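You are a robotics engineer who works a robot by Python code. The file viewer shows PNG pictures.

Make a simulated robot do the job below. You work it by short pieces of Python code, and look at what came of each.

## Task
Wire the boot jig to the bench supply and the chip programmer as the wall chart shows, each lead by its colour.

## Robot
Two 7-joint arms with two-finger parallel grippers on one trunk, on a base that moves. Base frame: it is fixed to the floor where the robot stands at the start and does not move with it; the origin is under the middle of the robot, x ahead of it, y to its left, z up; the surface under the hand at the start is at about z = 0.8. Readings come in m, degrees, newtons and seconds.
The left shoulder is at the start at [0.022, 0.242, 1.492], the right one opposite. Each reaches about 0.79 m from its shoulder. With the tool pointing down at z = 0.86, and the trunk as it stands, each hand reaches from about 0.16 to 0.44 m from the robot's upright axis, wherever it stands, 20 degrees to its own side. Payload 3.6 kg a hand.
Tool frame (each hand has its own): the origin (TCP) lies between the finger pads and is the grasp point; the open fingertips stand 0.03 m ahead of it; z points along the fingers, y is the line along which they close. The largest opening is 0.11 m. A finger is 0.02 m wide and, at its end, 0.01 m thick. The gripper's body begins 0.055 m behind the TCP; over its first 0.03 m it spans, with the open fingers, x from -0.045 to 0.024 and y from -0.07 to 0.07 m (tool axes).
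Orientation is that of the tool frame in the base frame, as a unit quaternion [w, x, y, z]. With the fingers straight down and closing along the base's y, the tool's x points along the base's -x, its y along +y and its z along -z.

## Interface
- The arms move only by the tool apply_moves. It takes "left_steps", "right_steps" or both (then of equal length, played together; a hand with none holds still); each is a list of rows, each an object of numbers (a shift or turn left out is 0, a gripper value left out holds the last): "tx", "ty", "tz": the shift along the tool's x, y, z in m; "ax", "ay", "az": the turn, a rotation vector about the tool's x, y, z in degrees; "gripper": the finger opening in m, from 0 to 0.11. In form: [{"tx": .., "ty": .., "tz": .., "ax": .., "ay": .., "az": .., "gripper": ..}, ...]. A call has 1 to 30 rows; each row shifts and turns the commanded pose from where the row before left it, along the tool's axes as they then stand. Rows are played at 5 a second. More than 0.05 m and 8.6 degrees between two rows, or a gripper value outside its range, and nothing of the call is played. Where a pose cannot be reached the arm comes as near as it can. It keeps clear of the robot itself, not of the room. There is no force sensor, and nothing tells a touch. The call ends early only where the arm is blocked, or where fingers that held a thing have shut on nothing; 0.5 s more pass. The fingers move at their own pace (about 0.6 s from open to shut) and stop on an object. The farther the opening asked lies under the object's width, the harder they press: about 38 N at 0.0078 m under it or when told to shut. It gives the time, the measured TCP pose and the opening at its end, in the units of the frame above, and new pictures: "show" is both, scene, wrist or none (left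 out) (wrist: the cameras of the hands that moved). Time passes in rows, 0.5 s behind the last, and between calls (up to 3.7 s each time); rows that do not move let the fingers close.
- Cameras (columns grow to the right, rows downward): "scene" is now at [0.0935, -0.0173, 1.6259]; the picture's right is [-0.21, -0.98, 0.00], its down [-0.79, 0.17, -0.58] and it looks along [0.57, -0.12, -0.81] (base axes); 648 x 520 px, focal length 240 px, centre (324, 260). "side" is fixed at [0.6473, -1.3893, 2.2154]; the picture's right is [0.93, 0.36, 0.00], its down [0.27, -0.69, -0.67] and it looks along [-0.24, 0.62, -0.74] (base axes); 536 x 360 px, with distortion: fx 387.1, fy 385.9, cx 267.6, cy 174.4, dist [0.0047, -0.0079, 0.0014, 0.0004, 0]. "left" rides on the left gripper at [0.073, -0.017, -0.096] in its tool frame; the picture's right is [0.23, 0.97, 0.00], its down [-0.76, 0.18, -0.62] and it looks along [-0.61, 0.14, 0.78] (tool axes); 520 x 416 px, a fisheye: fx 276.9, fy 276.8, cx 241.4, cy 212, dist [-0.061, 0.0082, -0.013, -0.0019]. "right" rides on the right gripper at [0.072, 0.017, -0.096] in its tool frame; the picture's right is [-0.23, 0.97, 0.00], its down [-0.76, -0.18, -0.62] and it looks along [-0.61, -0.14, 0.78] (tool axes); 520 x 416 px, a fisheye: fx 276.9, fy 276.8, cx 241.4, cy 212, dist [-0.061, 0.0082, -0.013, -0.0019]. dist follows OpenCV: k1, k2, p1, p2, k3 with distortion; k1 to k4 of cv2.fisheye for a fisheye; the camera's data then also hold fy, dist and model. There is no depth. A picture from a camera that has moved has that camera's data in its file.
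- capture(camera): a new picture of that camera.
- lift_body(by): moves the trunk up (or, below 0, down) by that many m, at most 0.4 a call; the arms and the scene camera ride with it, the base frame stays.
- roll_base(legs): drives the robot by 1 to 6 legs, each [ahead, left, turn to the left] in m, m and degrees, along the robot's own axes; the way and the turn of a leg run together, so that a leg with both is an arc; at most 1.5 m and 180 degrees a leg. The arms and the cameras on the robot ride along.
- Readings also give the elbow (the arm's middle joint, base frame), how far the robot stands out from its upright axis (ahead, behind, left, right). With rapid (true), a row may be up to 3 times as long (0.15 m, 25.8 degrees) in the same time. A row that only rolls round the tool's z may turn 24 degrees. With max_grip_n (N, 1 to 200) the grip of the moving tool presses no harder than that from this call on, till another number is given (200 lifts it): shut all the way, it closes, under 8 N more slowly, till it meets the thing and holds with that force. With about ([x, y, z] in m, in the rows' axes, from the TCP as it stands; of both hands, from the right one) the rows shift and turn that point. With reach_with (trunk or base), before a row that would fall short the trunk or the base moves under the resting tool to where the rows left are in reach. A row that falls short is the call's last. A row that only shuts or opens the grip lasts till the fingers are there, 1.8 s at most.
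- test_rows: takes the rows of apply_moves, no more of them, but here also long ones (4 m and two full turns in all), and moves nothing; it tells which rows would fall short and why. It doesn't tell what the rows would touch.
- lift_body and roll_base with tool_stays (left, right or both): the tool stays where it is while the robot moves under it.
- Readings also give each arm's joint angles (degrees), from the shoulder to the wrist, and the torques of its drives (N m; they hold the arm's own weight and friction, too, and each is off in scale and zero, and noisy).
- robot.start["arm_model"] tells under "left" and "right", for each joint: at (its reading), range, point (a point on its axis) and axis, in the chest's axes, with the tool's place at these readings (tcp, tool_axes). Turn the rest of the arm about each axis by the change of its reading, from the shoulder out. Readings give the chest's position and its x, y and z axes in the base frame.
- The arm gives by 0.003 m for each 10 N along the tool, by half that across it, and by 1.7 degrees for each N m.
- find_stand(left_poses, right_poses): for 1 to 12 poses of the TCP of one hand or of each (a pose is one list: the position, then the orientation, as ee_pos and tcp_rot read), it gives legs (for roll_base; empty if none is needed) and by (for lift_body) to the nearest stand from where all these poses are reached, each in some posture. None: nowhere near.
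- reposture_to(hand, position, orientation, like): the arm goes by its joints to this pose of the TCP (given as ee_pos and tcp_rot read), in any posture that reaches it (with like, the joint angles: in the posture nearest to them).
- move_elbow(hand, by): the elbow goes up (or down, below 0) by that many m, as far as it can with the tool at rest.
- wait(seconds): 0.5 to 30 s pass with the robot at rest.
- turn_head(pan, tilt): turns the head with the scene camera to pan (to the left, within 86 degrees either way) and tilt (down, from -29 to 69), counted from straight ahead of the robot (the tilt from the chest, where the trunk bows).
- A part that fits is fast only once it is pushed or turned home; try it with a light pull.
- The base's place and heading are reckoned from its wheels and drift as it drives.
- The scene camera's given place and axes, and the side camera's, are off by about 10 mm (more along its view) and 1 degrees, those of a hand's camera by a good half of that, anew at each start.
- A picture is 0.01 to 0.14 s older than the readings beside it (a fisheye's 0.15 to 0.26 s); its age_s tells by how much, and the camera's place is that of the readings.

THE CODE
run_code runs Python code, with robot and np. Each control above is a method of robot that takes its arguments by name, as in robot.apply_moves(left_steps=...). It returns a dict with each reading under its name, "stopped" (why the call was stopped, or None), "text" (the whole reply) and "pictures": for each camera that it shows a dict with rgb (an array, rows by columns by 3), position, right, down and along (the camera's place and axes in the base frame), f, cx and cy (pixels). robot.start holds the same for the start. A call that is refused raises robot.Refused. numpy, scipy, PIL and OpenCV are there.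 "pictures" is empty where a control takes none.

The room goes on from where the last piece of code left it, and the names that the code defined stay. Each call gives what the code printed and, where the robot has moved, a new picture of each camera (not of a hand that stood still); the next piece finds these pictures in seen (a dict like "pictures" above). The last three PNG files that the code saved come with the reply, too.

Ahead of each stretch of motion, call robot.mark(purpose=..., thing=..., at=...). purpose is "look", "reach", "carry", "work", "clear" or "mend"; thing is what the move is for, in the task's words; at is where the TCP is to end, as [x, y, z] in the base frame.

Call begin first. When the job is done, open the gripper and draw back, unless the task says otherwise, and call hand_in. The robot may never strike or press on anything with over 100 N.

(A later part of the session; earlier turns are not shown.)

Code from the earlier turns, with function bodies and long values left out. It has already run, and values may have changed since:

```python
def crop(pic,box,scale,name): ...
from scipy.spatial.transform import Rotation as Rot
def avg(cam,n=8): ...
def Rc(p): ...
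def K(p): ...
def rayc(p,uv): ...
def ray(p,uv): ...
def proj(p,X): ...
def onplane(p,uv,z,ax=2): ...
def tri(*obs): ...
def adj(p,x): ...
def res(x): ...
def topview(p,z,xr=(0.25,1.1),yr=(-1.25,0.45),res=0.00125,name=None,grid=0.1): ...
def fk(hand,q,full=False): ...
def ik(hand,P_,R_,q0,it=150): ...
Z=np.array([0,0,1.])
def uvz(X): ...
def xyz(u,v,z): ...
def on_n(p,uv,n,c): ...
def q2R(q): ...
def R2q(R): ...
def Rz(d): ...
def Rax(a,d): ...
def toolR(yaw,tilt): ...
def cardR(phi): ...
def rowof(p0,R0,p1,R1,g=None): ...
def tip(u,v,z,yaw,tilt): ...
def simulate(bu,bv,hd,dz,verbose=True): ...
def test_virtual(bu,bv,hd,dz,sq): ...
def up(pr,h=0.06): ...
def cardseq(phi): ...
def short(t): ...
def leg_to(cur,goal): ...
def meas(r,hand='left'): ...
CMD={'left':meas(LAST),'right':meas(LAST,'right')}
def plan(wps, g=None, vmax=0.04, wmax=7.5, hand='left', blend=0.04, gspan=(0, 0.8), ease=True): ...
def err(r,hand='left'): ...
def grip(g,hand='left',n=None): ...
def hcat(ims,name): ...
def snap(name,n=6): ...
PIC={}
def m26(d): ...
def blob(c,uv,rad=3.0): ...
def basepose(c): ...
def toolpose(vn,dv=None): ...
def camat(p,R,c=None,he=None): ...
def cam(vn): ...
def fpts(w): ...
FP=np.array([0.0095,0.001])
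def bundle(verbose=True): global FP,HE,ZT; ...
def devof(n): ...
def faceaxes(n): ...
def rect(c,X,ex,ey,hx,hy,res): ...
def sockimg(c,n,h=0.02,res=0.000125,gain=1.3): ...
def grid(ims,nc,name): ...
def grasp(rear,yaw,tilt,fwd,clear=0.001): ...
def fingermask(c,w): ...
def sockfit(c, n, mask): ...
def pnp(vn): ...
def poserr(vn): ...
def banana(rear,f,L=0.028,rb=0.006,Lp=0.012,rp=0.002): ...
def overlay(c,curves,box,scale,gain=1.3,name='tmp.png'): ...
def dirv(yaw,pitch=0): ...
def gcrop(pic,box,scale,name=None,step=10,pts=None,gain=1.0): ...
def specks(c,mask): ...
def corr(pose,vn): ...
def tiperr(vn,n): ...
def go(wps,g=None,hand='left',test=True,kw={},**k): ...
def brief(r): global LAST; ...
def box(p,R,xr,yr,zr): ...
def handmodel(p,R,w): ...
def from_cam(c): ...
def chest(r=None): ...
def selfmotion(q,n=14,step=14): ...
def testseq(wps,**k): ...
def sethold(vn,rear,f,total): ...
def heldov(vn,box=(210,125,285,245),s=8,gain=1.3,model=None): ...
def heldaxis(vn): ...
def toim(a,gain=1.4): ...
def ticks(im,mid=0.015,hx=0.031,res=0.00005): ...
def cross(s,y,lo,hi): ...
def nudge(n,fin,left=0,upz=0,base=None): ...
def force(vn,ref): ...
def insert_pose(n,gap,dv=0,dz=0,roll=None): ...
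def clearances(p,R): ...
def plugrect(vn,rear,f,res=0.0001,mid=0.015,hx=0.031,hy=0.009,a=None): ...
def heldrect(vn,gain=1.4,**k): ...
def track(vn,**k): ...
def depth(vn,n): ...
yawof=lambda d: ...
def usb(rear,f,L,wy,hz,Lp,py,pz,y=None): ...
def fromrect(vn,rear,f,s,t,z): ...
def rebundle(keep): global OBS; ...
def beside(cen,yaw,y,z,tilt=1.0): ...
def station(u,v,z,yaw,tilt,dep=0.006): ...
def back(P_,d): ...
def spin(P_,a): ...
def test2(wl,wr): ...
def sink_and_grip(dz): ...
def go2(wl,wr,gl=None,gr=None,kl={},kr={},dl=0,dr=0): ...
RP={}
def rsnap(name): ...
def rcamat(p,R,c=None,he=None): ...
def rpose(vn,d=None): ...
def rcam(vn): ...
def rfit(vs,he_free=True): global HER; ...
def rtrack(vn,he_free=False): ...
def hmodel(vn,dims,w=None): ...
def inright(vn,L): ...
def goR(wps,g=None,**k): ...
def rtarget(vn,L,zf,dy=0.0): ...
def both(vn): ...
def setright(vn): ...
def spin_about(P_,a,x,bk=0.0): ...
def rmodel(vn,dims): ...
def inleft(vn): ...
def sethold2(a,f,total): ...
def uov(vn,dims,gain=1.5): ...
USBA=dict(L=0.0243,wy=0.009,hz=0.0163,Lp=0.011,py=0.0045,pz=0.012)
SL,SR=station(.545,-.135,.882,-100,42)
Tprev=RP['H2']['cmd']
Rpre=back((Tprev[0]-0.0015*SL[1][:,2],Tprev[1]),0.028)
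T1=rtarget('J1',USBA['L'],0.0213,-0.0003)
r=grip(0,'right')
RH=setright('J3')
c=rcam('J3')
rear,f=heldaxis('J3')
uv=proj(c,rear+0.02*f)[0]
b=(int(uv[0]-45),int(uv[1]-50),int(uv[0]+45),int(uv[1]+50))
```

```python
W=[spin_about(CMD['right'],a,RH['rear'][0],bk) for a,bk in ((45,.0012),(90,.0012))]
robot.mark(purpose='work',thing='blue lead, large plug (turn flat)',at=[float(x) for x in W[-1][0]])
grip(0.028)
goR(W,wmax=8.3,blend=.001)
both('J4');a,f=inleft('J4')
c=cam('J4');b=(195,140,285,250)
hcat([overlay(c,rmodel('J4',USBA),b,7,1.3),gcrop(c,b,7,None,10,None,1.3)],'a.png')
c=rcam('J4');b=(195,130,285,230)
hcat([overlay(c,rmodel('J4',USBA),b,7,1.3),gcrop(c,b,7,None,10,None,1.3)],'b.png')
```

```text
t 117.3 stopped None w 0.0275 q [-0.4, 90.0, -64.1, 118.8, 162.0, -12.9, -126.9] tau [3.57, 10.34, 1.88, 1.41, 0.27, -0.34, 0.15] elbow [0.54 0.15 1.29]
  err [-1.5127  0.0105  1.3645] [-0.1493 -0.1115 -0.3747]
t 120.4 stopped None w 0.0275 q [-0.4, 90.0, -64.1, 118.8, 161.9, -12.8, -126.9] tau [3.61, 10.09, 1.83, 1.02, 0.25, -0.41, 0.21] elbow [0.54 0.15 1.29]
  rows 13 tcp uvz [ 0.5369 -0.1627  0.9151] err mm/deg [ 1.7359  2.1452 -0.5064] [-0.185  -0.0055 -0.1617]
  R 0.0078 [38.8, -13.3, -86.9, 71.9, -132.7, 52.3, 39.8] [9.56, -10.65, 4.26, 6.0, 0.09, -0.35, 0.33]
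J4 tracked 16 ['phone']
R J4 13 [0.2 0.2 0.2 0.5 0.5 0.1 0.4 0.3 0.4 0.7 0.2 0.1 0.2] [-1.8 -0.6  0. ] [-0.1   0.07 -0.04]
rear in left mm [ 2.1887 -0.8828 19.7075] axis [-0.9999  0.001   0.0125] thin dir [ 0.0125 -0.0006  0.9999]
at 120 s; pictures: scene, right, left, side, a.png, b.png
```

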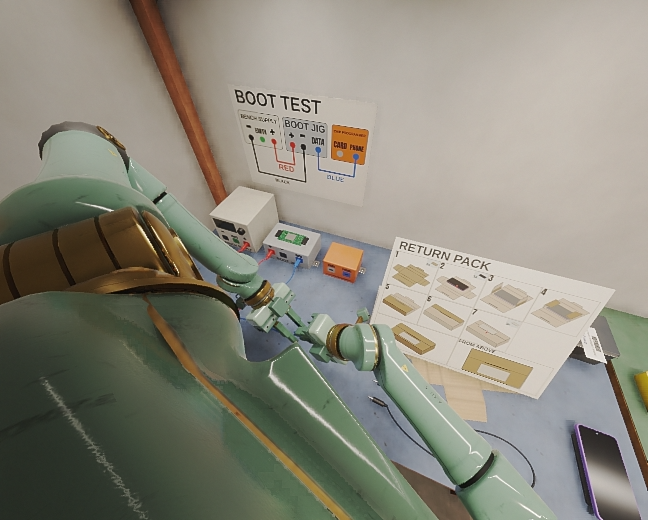

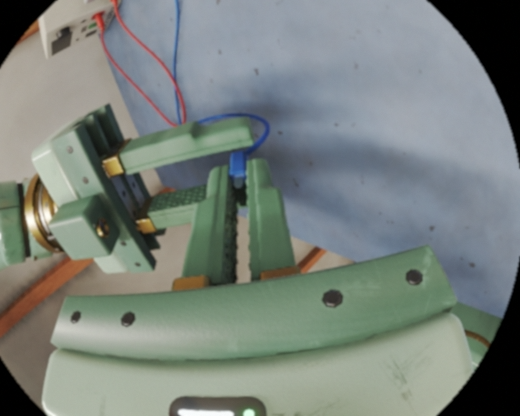

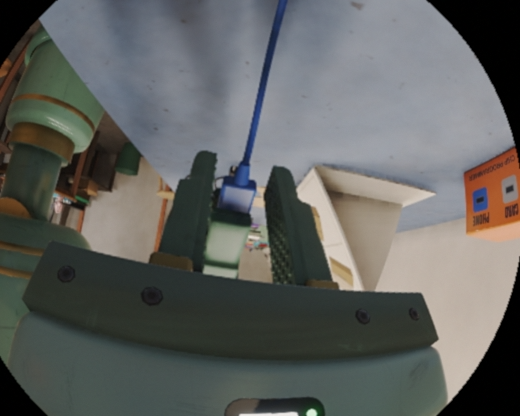

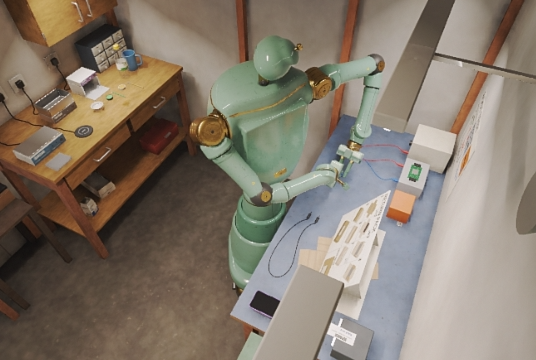

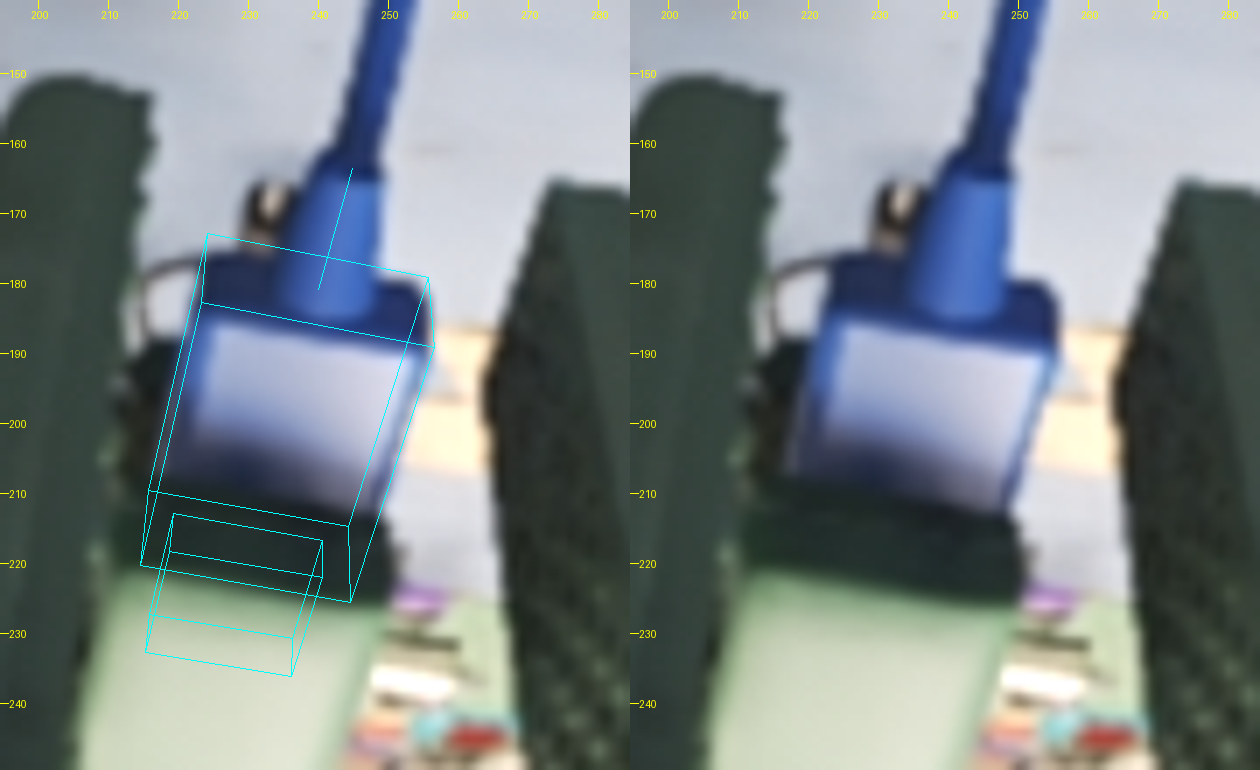

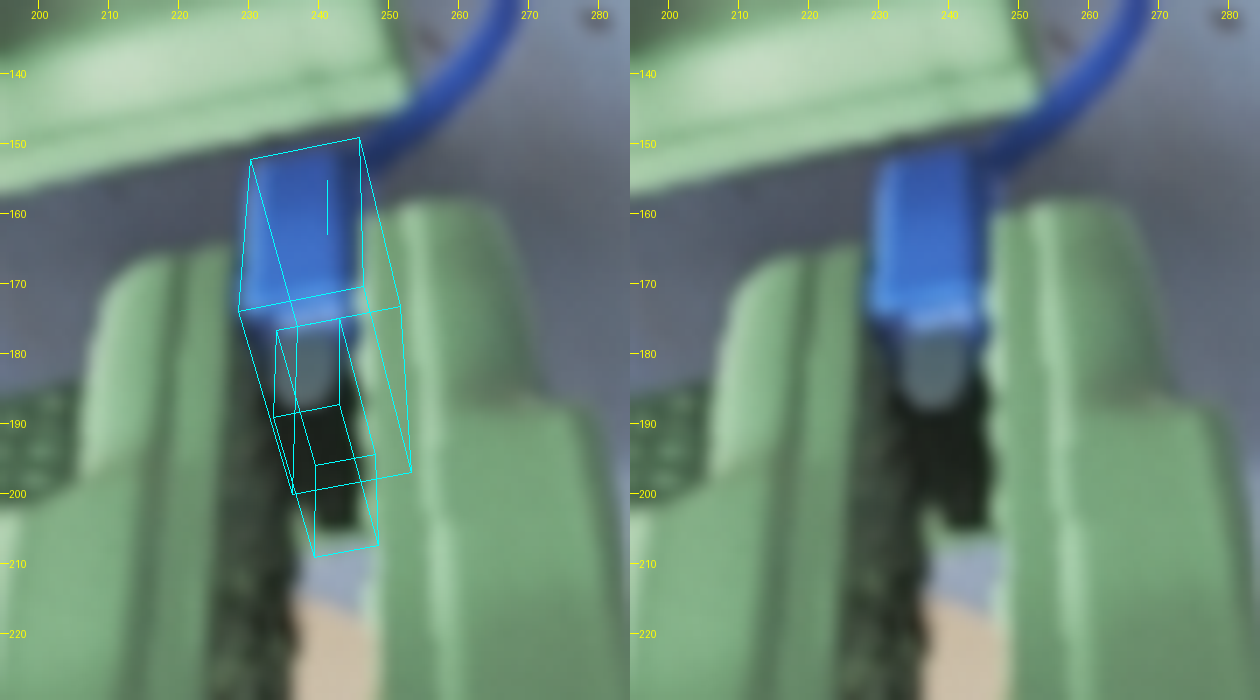

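```python
robot.mark(purpose='reach',thing='blue lead, large plug',at=[float(x) for x in CMD['left'][0]])
grip(0)
both('J5');a,f=inleft('J5')
c=cam('J5');b=(195,140,285,250)
hcat([overlay(c,rmodel('J5',USBA),b,7,1.5),gcrop(c,b,7,None,10,None,1.5)],'a.png')
c=rcam('J5');b=(195,130,285,230)
hcat([overlay(c,rmodel('J5',USBA),b,7,1.3),gcrop(c,b,7,None,10,None,1.3)],'b.png')
```

```text
t 120.9 stopped None w 0.0159 q [-0.4, 90.1, -64.1, 118.9, 161.8, -13.0, -126.7] tau [4.6, 11.17, 2.93, 0.73, 0.31, -0.12, 0.23] elbow [0.54 0.15 1.29]
  err [-2.9019  0.9954  1.1645] [-0.0704 -0.0393 -0.4074]
J5 tracked 17 ['phone']
R J5 13 [0.2 0.2 0.2 0.3 0.4 0.1 0.4 0.4 0.3 0.6 0.2 0.2 0.2] [-2.  -1.3 -0.1] [-0.13  0.1  -0.11]
rear in left mm [ 2.1408  0.0965 20.5379] axis [-0.9999 -0.0035  0.0125] thin dir [ 0.0125 -0.0008  0.9999]
at 121 s; pictures: scene, left, side, a.png, b.png
```

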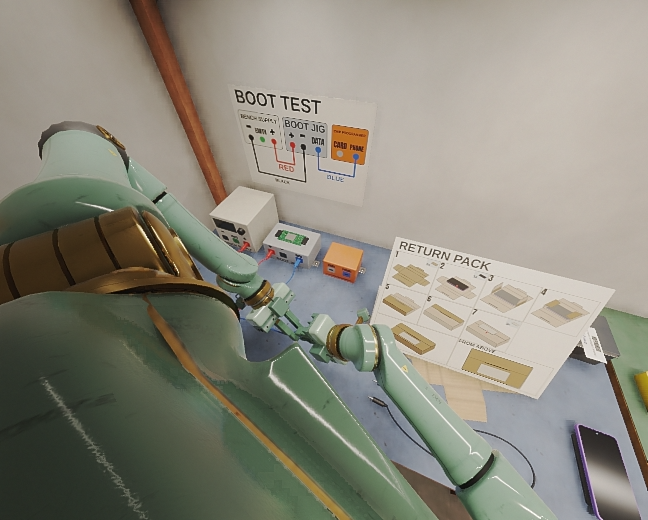

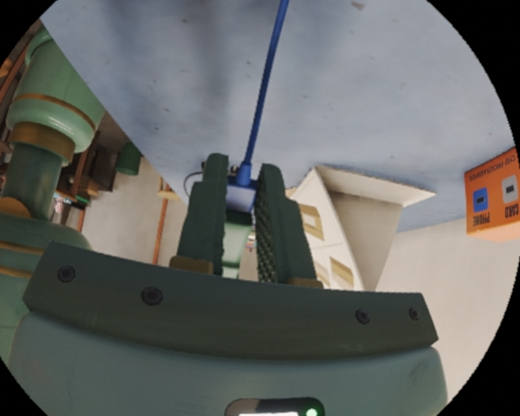

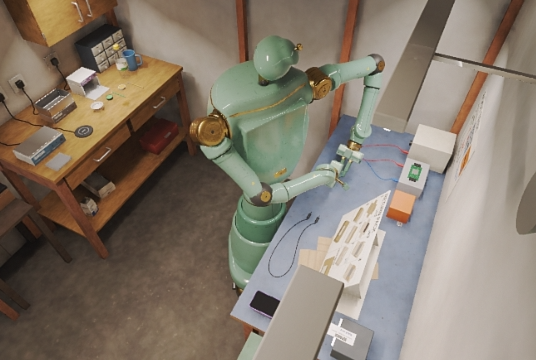

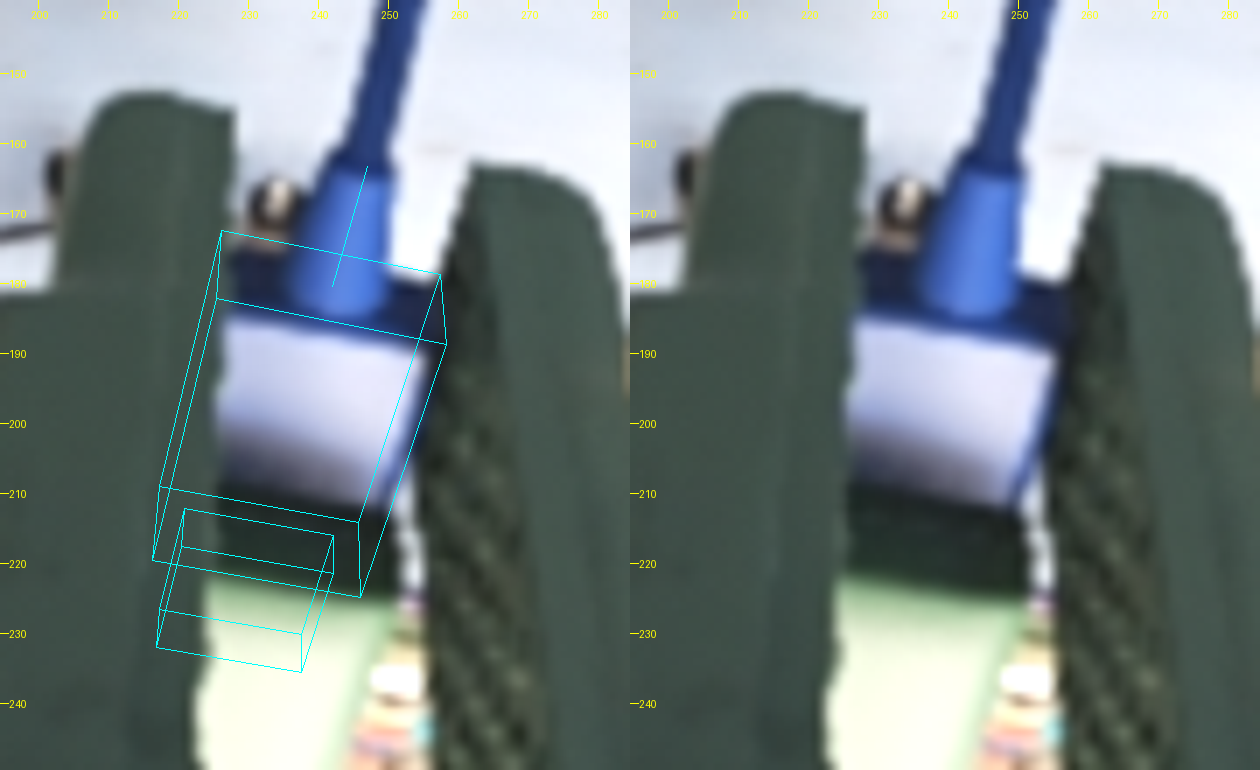

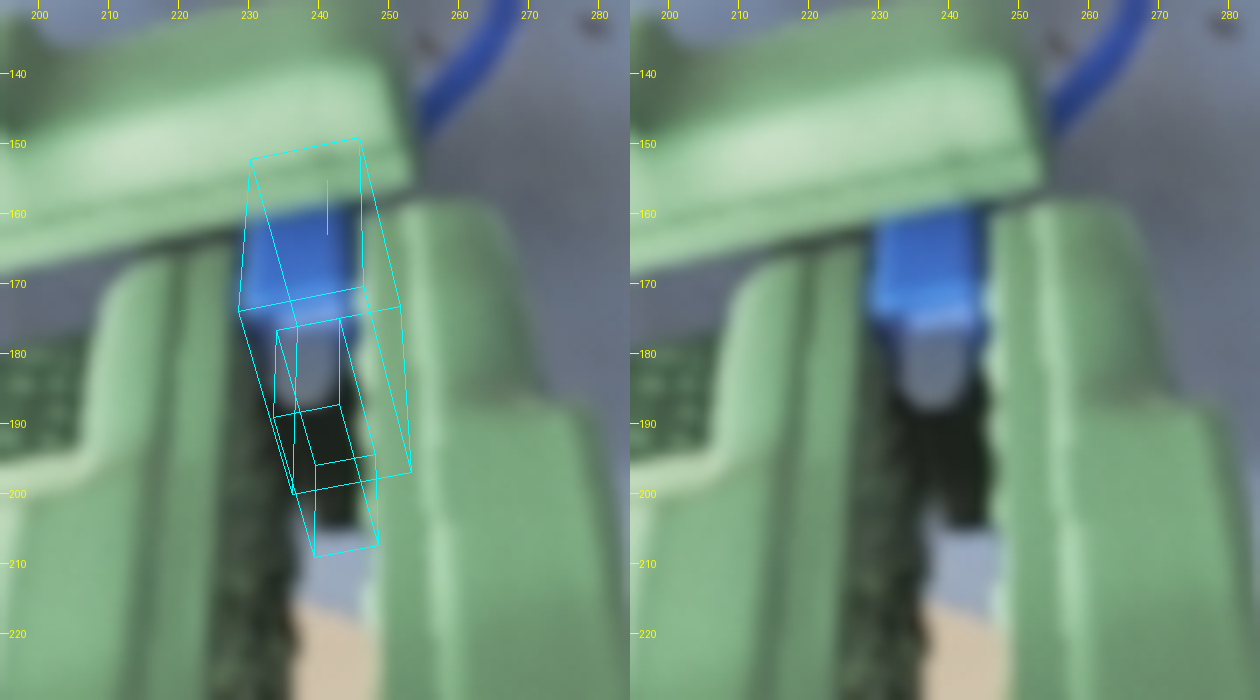

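```python
robot.mark(purpose='clear',thing='blue lead, large plug',at=[float(x) for x in CMD['right'][0]])
grip(.024,'right')
USBA=dict(L=0.0243,wy=0.009,hz=0.017,Lp=0.010,py=0.0045,pz=0.012)
USBAf=dict(L=0.0243,wy=0.017,hz=0.009,Lp=0.010,py=0.012,pz=0.0045)
sethold2(a,f,0.0343)
both('J6')
c=cam('J6');b=(195,140,285,250)
hcat([overlay(c,hmodel('J6',USBAf)[:-2],b,7,1.5),gcrop(c,b,7,None,10,None,1.5)],'a.png')
c=rcam('J6');b=(195,130,285,230)
hcat([overlay(c,hmodel('J6',USBAf),b,7,1.3),gcrop(c,b,7,None,10,None,1.3)],'b.png')
RREST=(xyz(0.4905,-0.6905,1.041),toolR(-30,0))
WL=[insert_pose('phone',.045),insert_pose('phone',.016)]
WR=[back(CMD['right'],.03),RREST]
print([np.round(uvz(w[0]),3) for w in WL+WR])
print(test2(WL,WR))
for R in (CMD['right'][1],RREST[1]): print(np.array([uvz(R[:,k]) for k in range(3)]))
```

```text
t 121.5 stopped None w 0.0159 q [-0.4, 90.1, -64.0, 118.8, 161.9, -12.9, -126.8] tau [3.61, 10.49, 2.03, 1.39, 0.29, -0.42, 0.17] elbow [0.54 0.15 1.29]
  err [ 1.4456  2.0199 -0.7064] [ 0.0235 -0.0149 -0.1489]
J6 tracked 20 ['phone']
R J6 13 [0.2 0.3 0.2 0.3 0.5 0.1 0.3 0.3 0.5 0.8 0.1 0.1 0.2] [-2.5 -1.  -1.2] [-0.12  0.04  0.07]
[array([ 0.712, -0.188,  0.86 ]), array([ 0.741, -0.189,  0.86 ]), array([ 0.531, -0.187,  0.935]), array([ 0.49 , -0.69 ,  1.041])]
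every row is in reach
[[ 0.9843 -0.1764  0.0025]
 [-0.1142 -0.6482 -0.7528]
 [ 0.1345  0.7407 -0.6582]]
[[-0.866  0.5    0.   ]
 [ 0.5    0.866  0.   ]
 [ 0.     0.    -1.   ]]
at 122 s; pictures: scene, right, side, a.png, b.png
```

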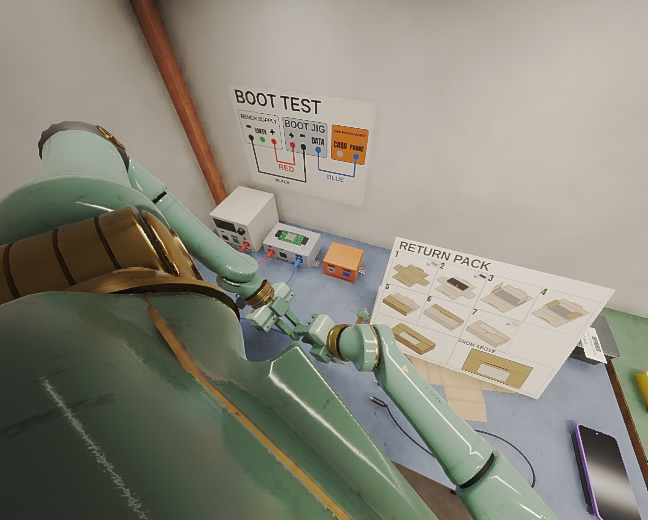

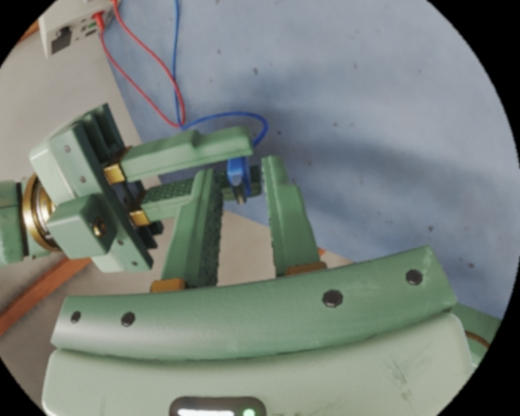

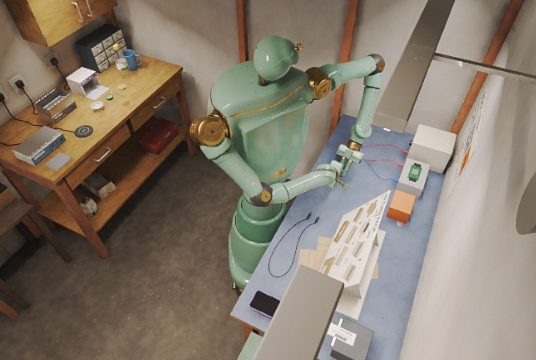

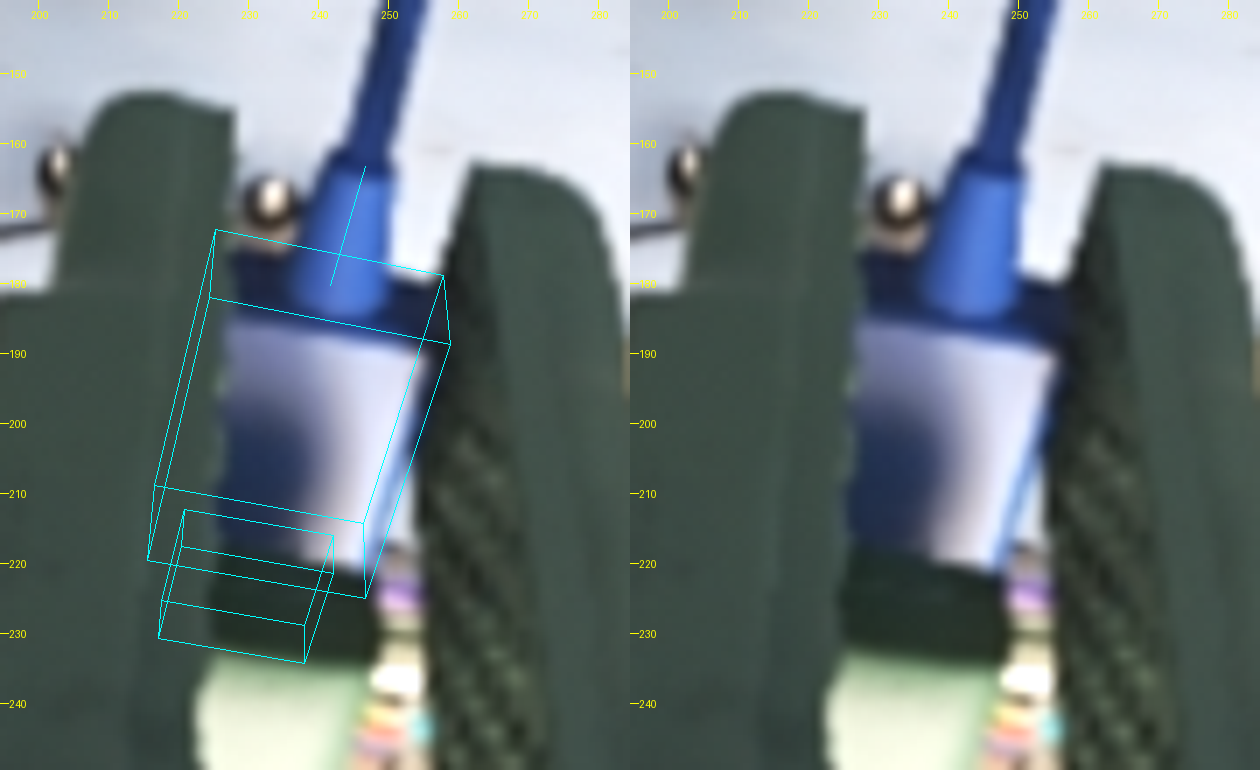

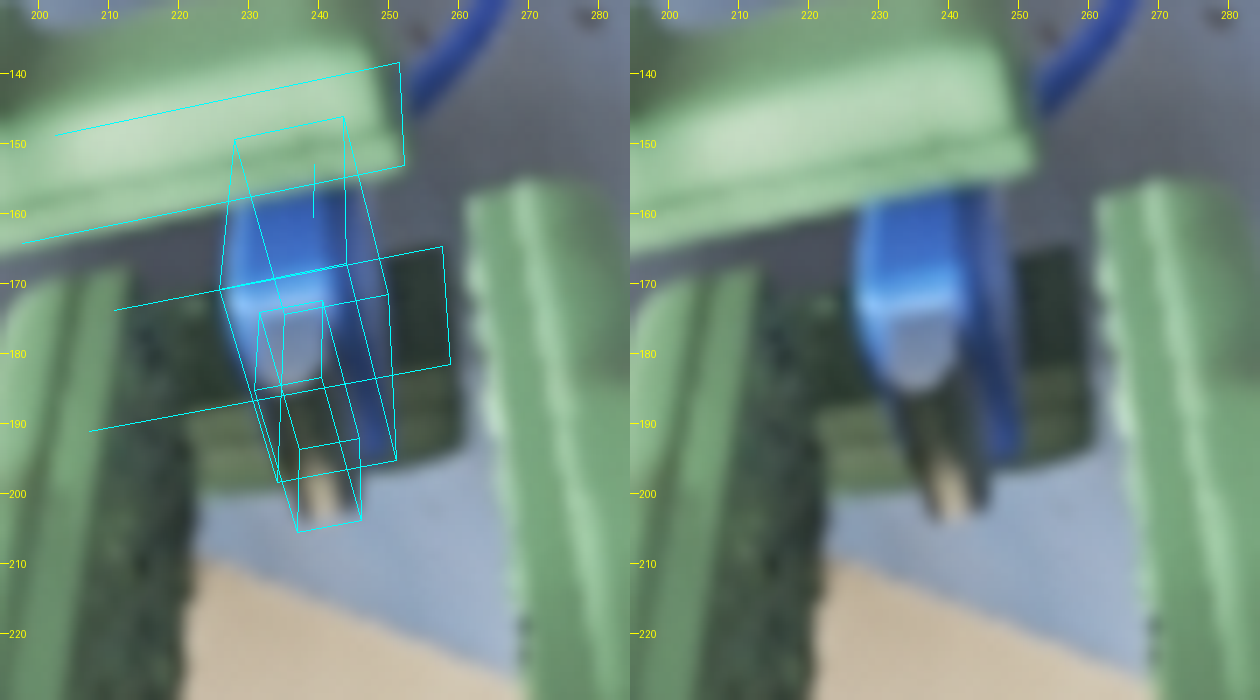

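```python
Rc0=CMD['right'][1];zc=Rc0[:,2];ax=np.cross(zc,-Z);ang=np.arcsin(np.linalg.norm(ax));ax/=np.linalg.norm(ax)
RREST=(xyz(0.46,-0.66,1.04),Rot.from_rotvec(ax*ang*0.7).as_matrix()@Rc0)
WR=[back(CMD['right'],.035),RREST]
print(test2(WL,WR))
robot.mark(purpose='carry',thing='blue lead, large plug to programmer PHONE',at=[float(x) for x in WL[-1][0]])
r=go2(WL,WR,kl=dict(vmax=.02,wmax=7.5,blend=.02),kr=dict(vmax=.035,blend=.02),dl=3)
print(uvz(r['right_elbow']))
snap('E1');track('E1');tiperr('E1','phone')
c=cam('E1');c['name']='E1';b=(195,140,285,270)
hcat([overlay(c,hmodel('E1',USBAf)[:-2],b,7,1.3),gcrop(c,b,7,None,10,None,1.3)],'a.png')
hcat([sockimg(c,n) for n in ('phone','card','data')],'b.png')
```

```text
every row is in reach
t 126.4 stopped None w 0.0159 q [32.9, 54.8, -55.9, 93.0, 82.2, -86.6, 86.1] tau [10.77, 6.57, 5.18, 1.41, 0.12, -0.11, 0.22] elbow [0.59 0.04 1.15]
  rows 21 L err [-2.2566 -0.8337  3.0028] [-0.4191  0.1321 -0.1836] R err [ 0.4194  1.6214 -3.4   ] [-0.0403 -0.1107  0.0279] 0.0238 [75.7, 52.5, -86.1, 113.6, -119.2, 90.0, 13.0]
[ 0.1925 -0.828   1.2543]
E1 tracked 10 ['data', 'jBlk']
E1 tip in -18.8 left -1.98 up 1.99 mm; yaw -0.19 pitch -0.14 roll -0.32
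at 126 s; pictures: scene, right, left, side, a.png, b.png
```

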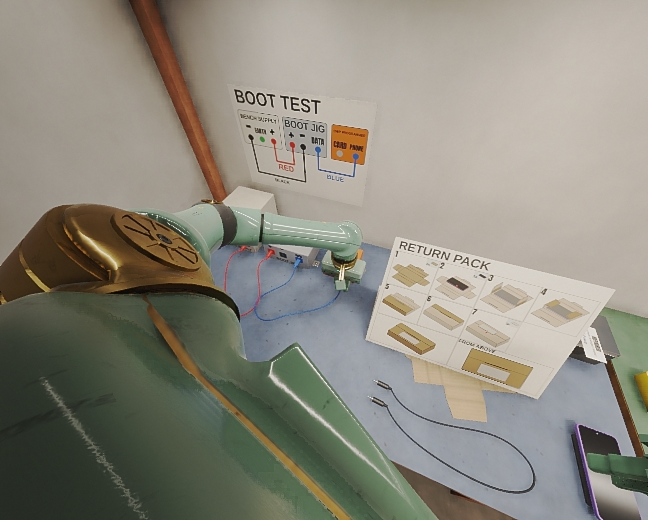

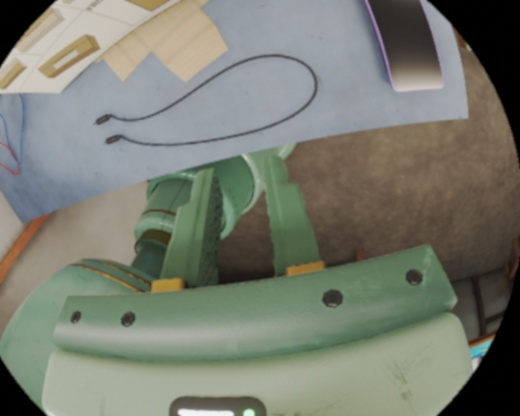

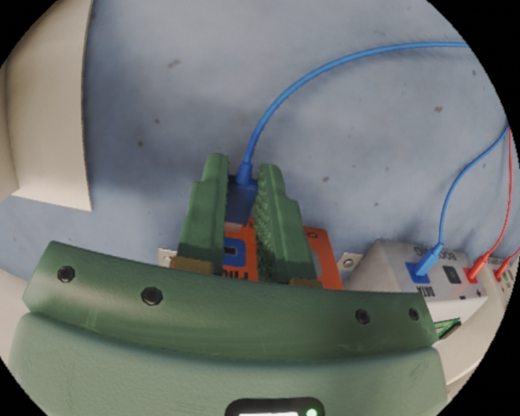

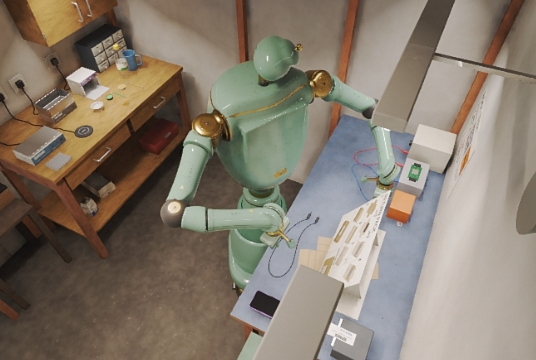

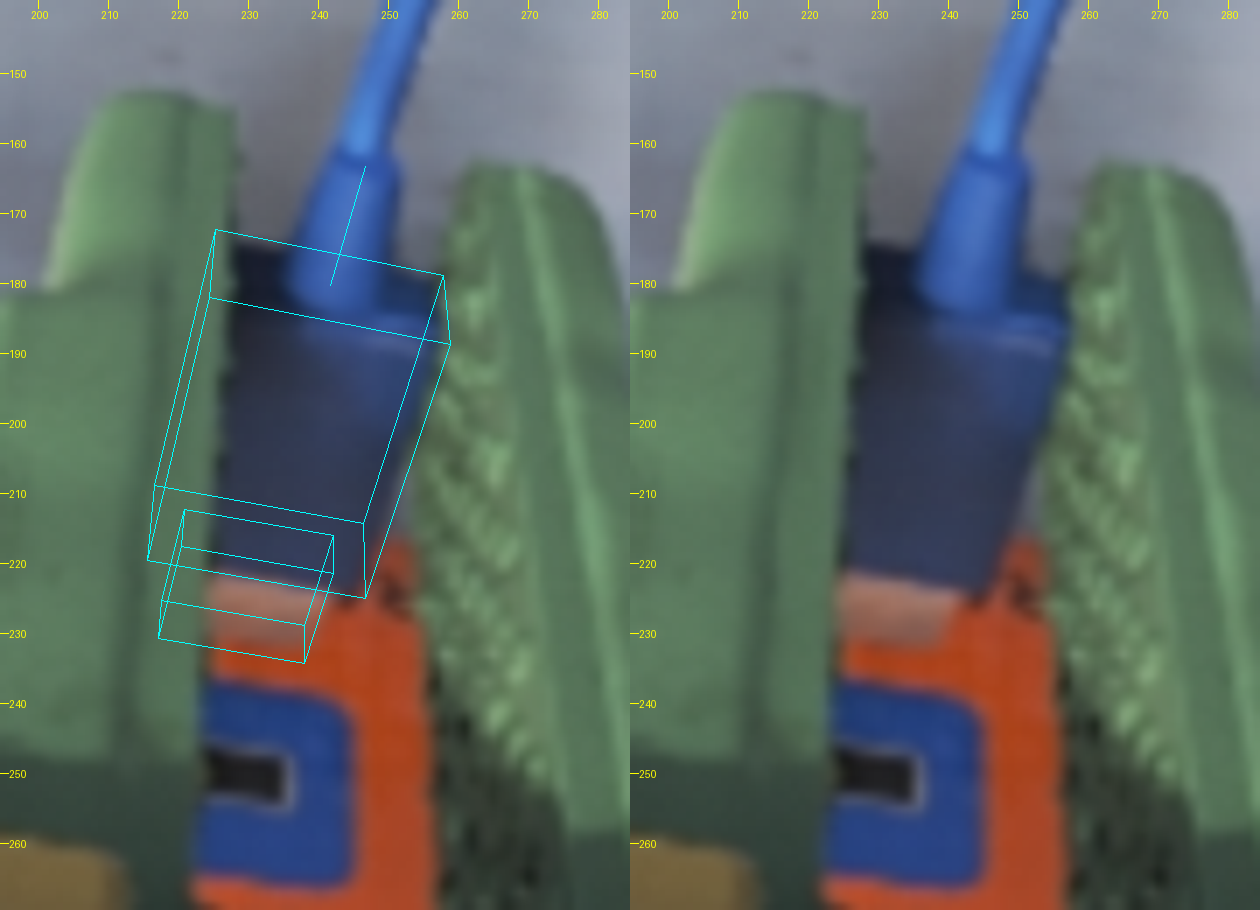

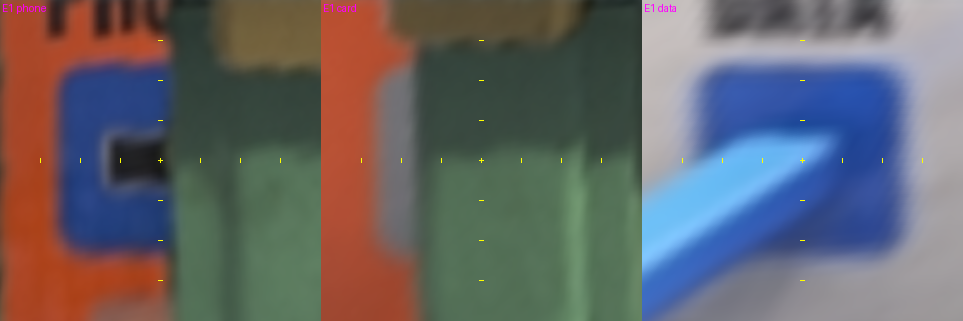

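```python
P=nudge('phone',15.0,1.55,-1.7)
robot.mark(purpose='carry',thing='blue lead, large plug to programmer PHONE',at=[float(x) for x in P[0]])
go([P],vmax=.012)
snap('E2');track('E2');tiperr('E2','phone')
c=cam('E2');c['name']='E2';b=(205,170,275,270)
hcat([overlay(c,hmodel('E2',USBAf)[:-2],b,8,1.3),gcrop(c,b,8,None,10,None,1.3)],'a.png')
hcat([sockimg(c,n) for n in ('phone','card','data')],'b.png')
```

```text
t 127.3 stopped None w 0.0159 q [34.2, 53.6, -55.4, 89.0, 83.0, -86.4, 82.8] tau [11.24, 7.33, 5.22, 1.77, 0.08, -0.07, 0.23] elbow [0.59 0.03 1.15]
  rows 3 tcp uvz [ 0.7546 -0.1881  0.861 ] err mm/deg [-1.2738 -0.3373  2.7028] [-0.4191  0.1321 -0.1836]
E2 tracked 11 ['data', 'jBlk']
E2 tip in -3.5 left -0.05 up -0.44 mm; yaw -0.22 pitch -0.12 roll -0.36
at 127 s; pictures: scene, left, side, a.png, b.png
```

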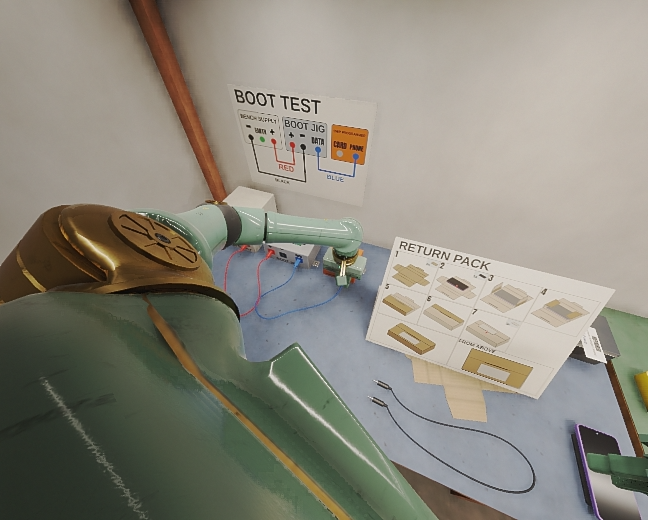

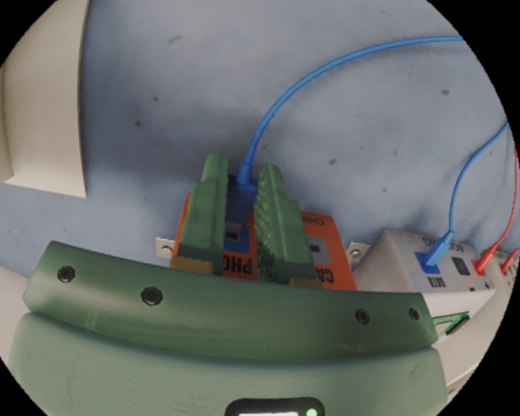

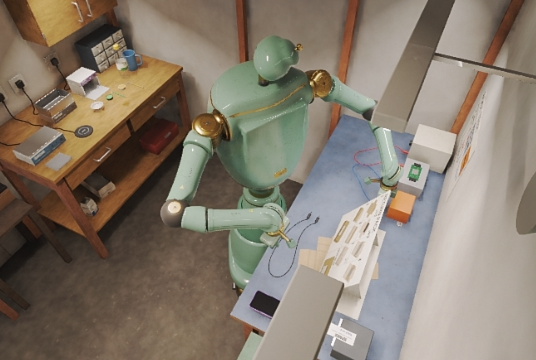

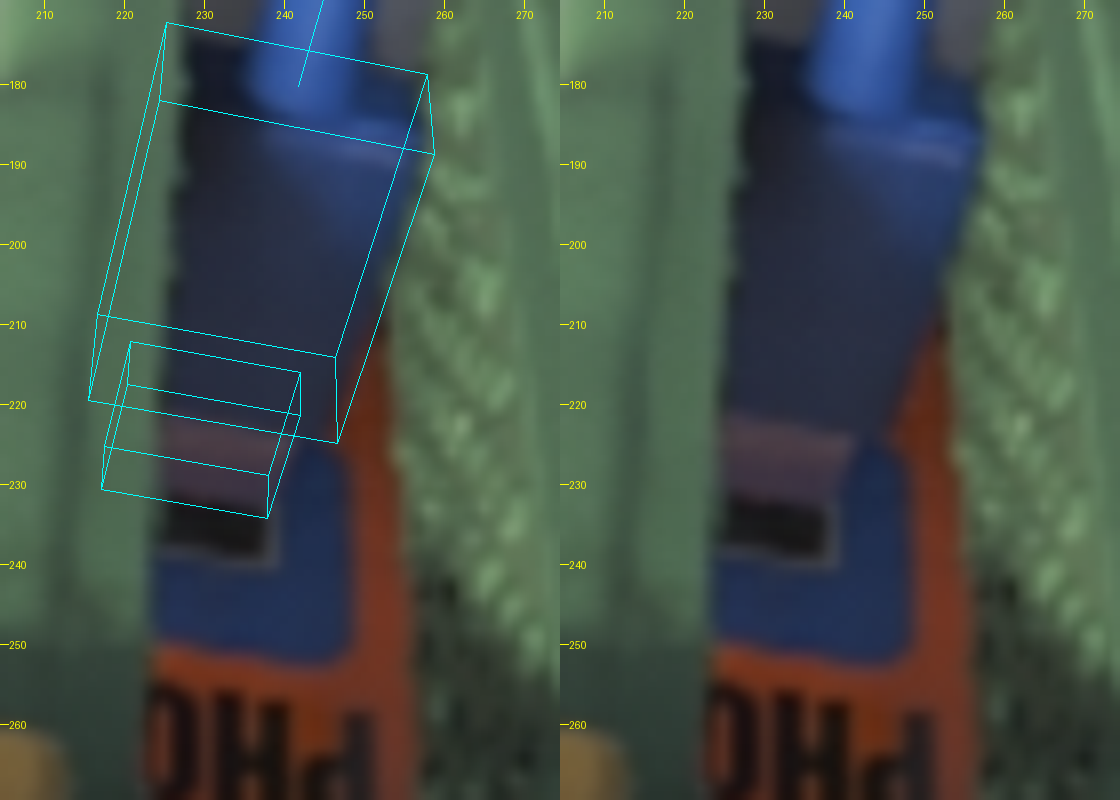

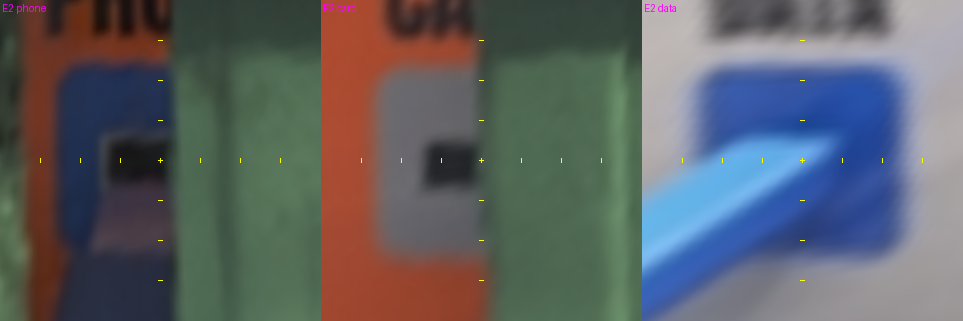

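```python
P=nudge('phone',9.5,0.0,0.25)
robot.mark(purpose='work',thing='blue lead, large plug into programmer PHONE',at=[float(x) for x in nudge('phone',13.5)[0]])
go([P],vmax=.006)
snap('E3');track('E3');tiperr('E3','phone');force('E3','E2')
c=cam('E3');c['name']='E3';b=(205,170,275,270)
hcat([overlay(c,hmodel('E3',USBAf)[:-2],b,8,1.6),gcrop(c,b,8,None,10,None,1.6)],'a.png')
```

```text
t 128.4 stopped None w 0.0159 q [35.0, 52.8, -55.3, 86.9, 83.7, -86.6, 81.4] tau [13.67, 7.12, 6.3, -0.13, -0.65, 0.04, 0.17] elbow [0.6  0.03 1.15]
  rows 4 tcp uvz [ 0.7605 -0.1886  0.8606] err mm/deg [-4.9049 -0.5398  2.0528] [-0.4222  0.2467 -0.1837]
E3 tracked 10 ['data', 'jBlk']
E3 tip in 3.3 left 0.07 up -0.34 mm; yaw -0.24 pitch -0.22 roll -0.41
  push N (u,v,z) [ 5.2 -0.5 -2.1] lag mm [-2.6  0.2 -0.1]
at 128 s; pictures: scene, left, side, a.png
```

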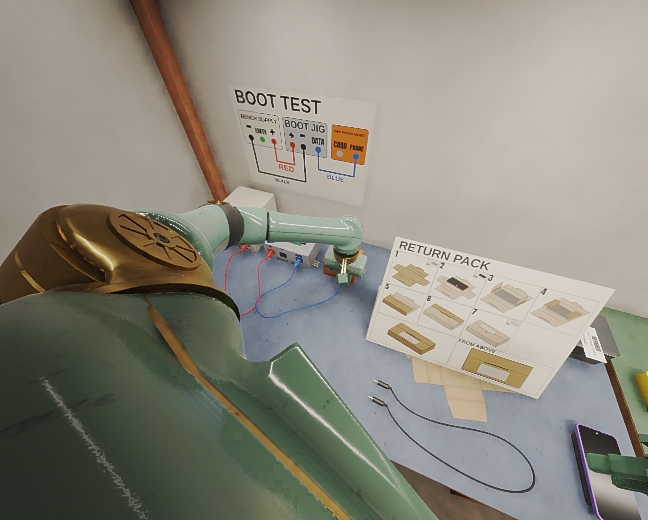

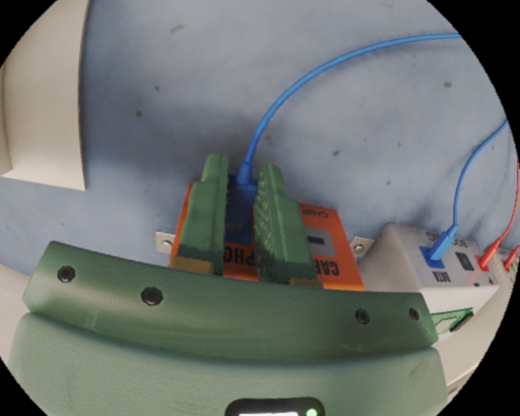

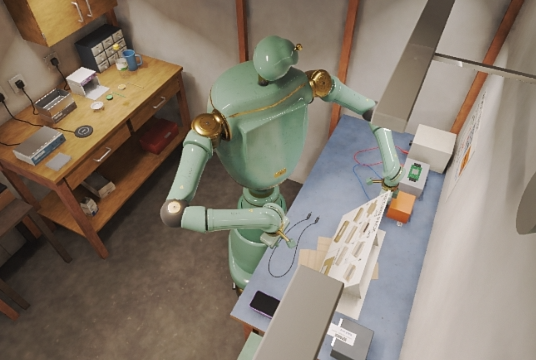

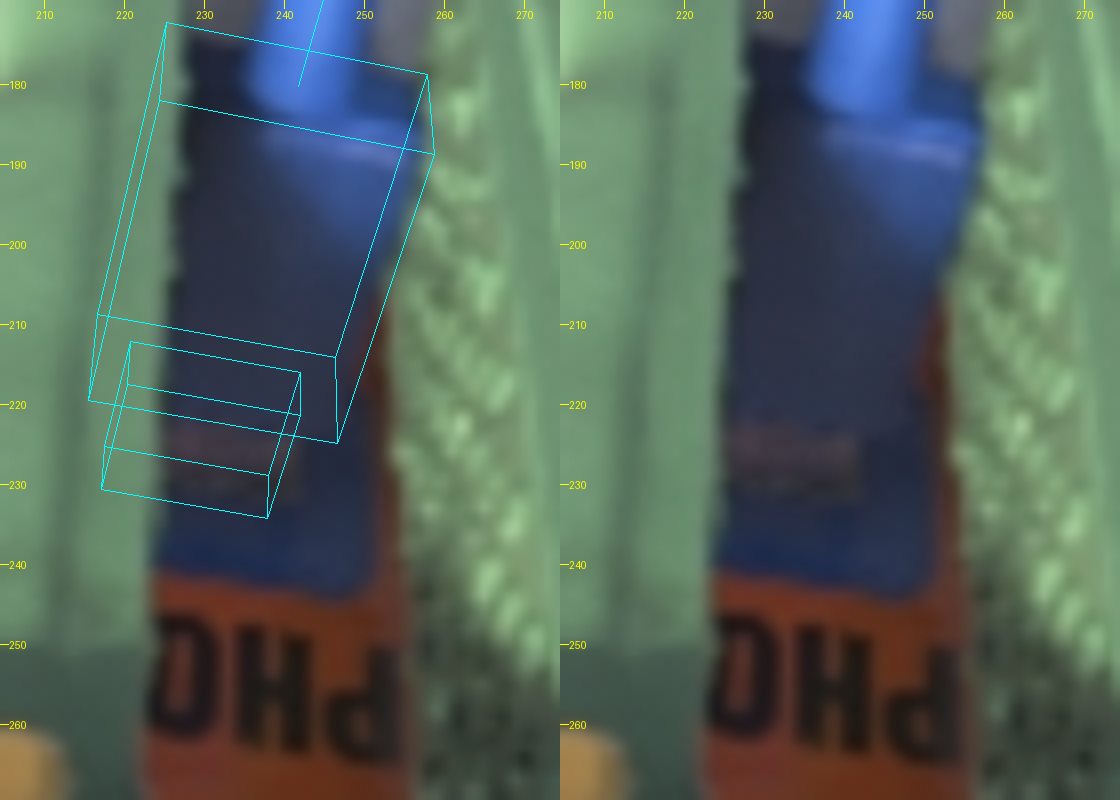

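```python
go([nudge('phone',10.5,0.0,0.1)],vmax=.006)
snap('E4');track('E4');tiperr('E4','phone');force('E4','E2')
c=cam('E4');c['name']='E4';b=(205,170,275,270)
hcat([overlay(c,hmodel('E4',USBAf)[:-2],b,8,1.8),gcrop(c,b,8,None,10,None,1.8)],'a.png')
```

```text
t 129.3 stopped None w 0.0159 q [35.8, 51.9, -55.1, 84.5, 84.7, -87.0, 79.8] tau [17.87, 8.91, 9.13, -1.74, -2.39, 0.42, 0.04] elbow [0.6  0.03 1.14]
  rows 4 tcp uvz [ 0.7671 -0.1893  0.8609] err mm/deg [-8.8209 -0.8504  2.2528] [-0.4346  0.705  -0.1839]
E4 tracked 10 ['data', 'jBlk']
E4 tip in 9.3 left -0.06 up -0.36 mm; yaw -0.18 pitch -0.69 roll -0.40
  push N (u,v,z) [15.7 -1.1 -3.2] lag mm [-7.   0.2  0.1]
at 129 s; pictures: scene, left, side, a.png
```

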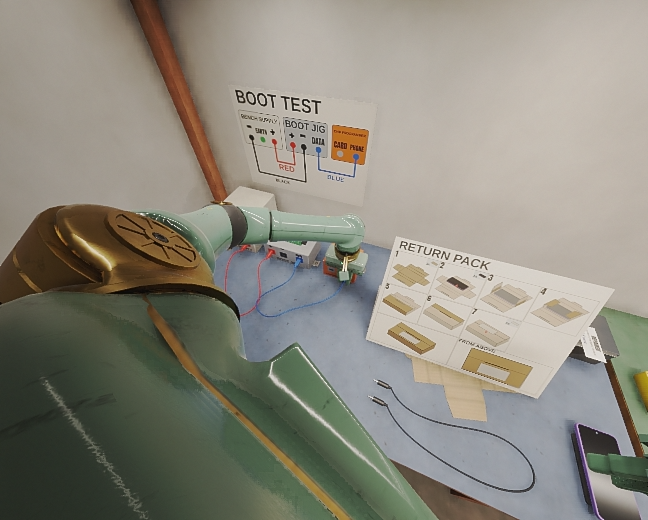

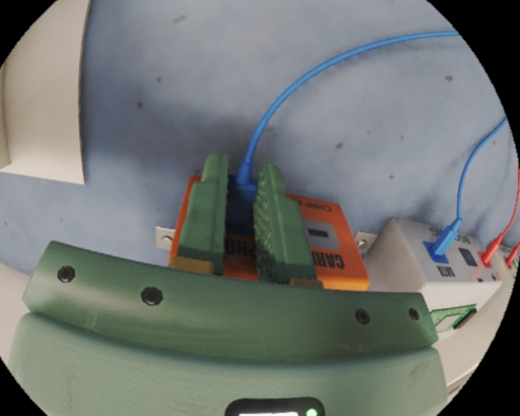

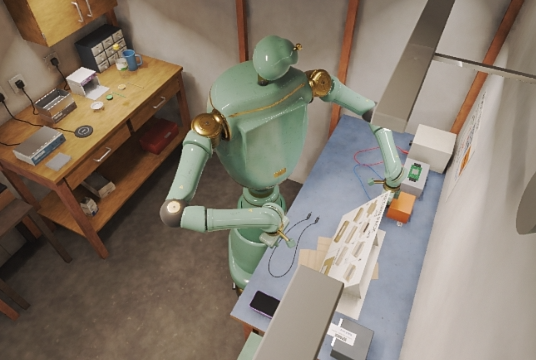

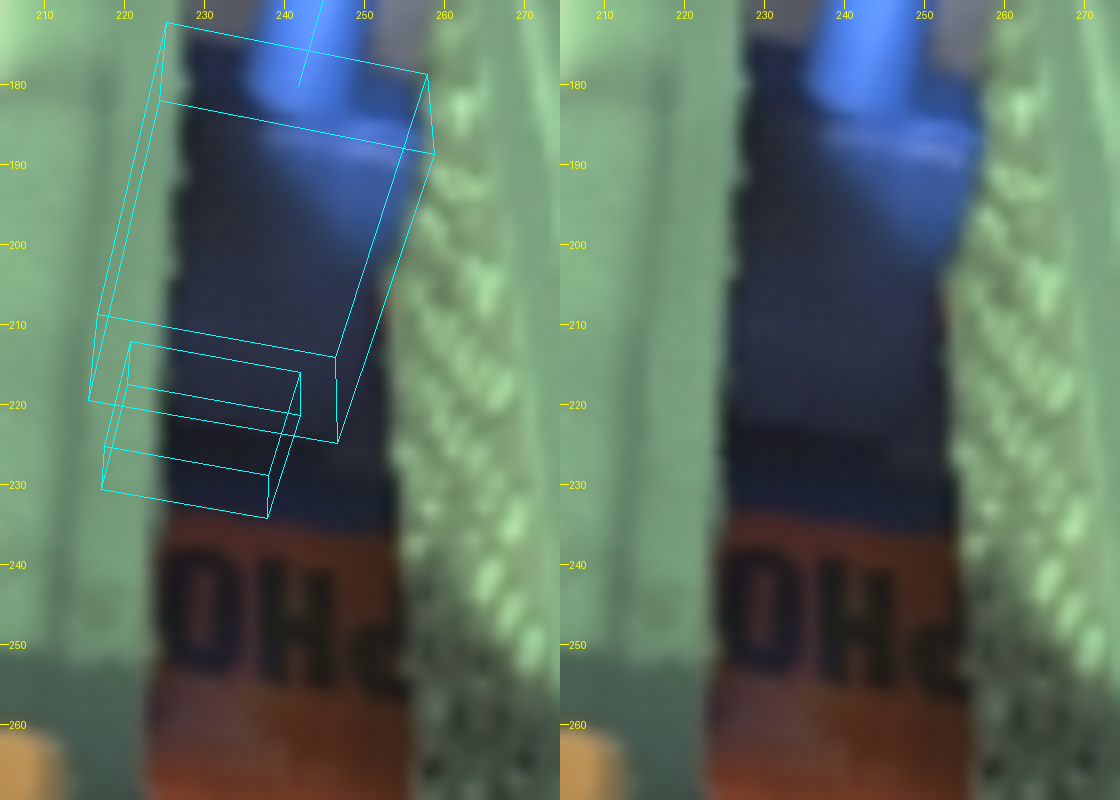

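```python
go([nudge('phone',2.8,0.0,0.1)],vmax=.006)
snap('E5');track('E5');tiperr('E5','phone');force('E5','E2')
c=cam('E5');c['name']='E5';b=(205,170,275,270)
hcat([gcrop(PIC['E4'],b,8,None,10,None,2.2),gcrop(c,b,8,None,10,None,2.2)],'a.png')
```

```text
t 130.1 stopped None w 0.0159 q [36.3, 51.5, -55.2, 83.7, 85.4, -87.6, 79.4] tau [22.03, 9.79, 12.19, -1.67, -3.45, 1.14, 0.12] elbow [0.6  0.03 1.15]
  rows 2 tcp uvz [ 0.7674 -0.1893  0.8611] err mm/deg [-11.3121  -0.8365   2.3528] [-0.2179  1.1694 -0.1826]
E5 tracked 13 ['data', 'jBlk']
E5 tip in 9.4 left -0.10 up -0.47 mm; yaw -0.23 pitch -1.18 roll -0.32
  push N (u,v,z) [23.6 -3.6 -1.5] lag mm [-9.5  0.2  0.1]
at 130 s; pictures: scene, side, a.png
```

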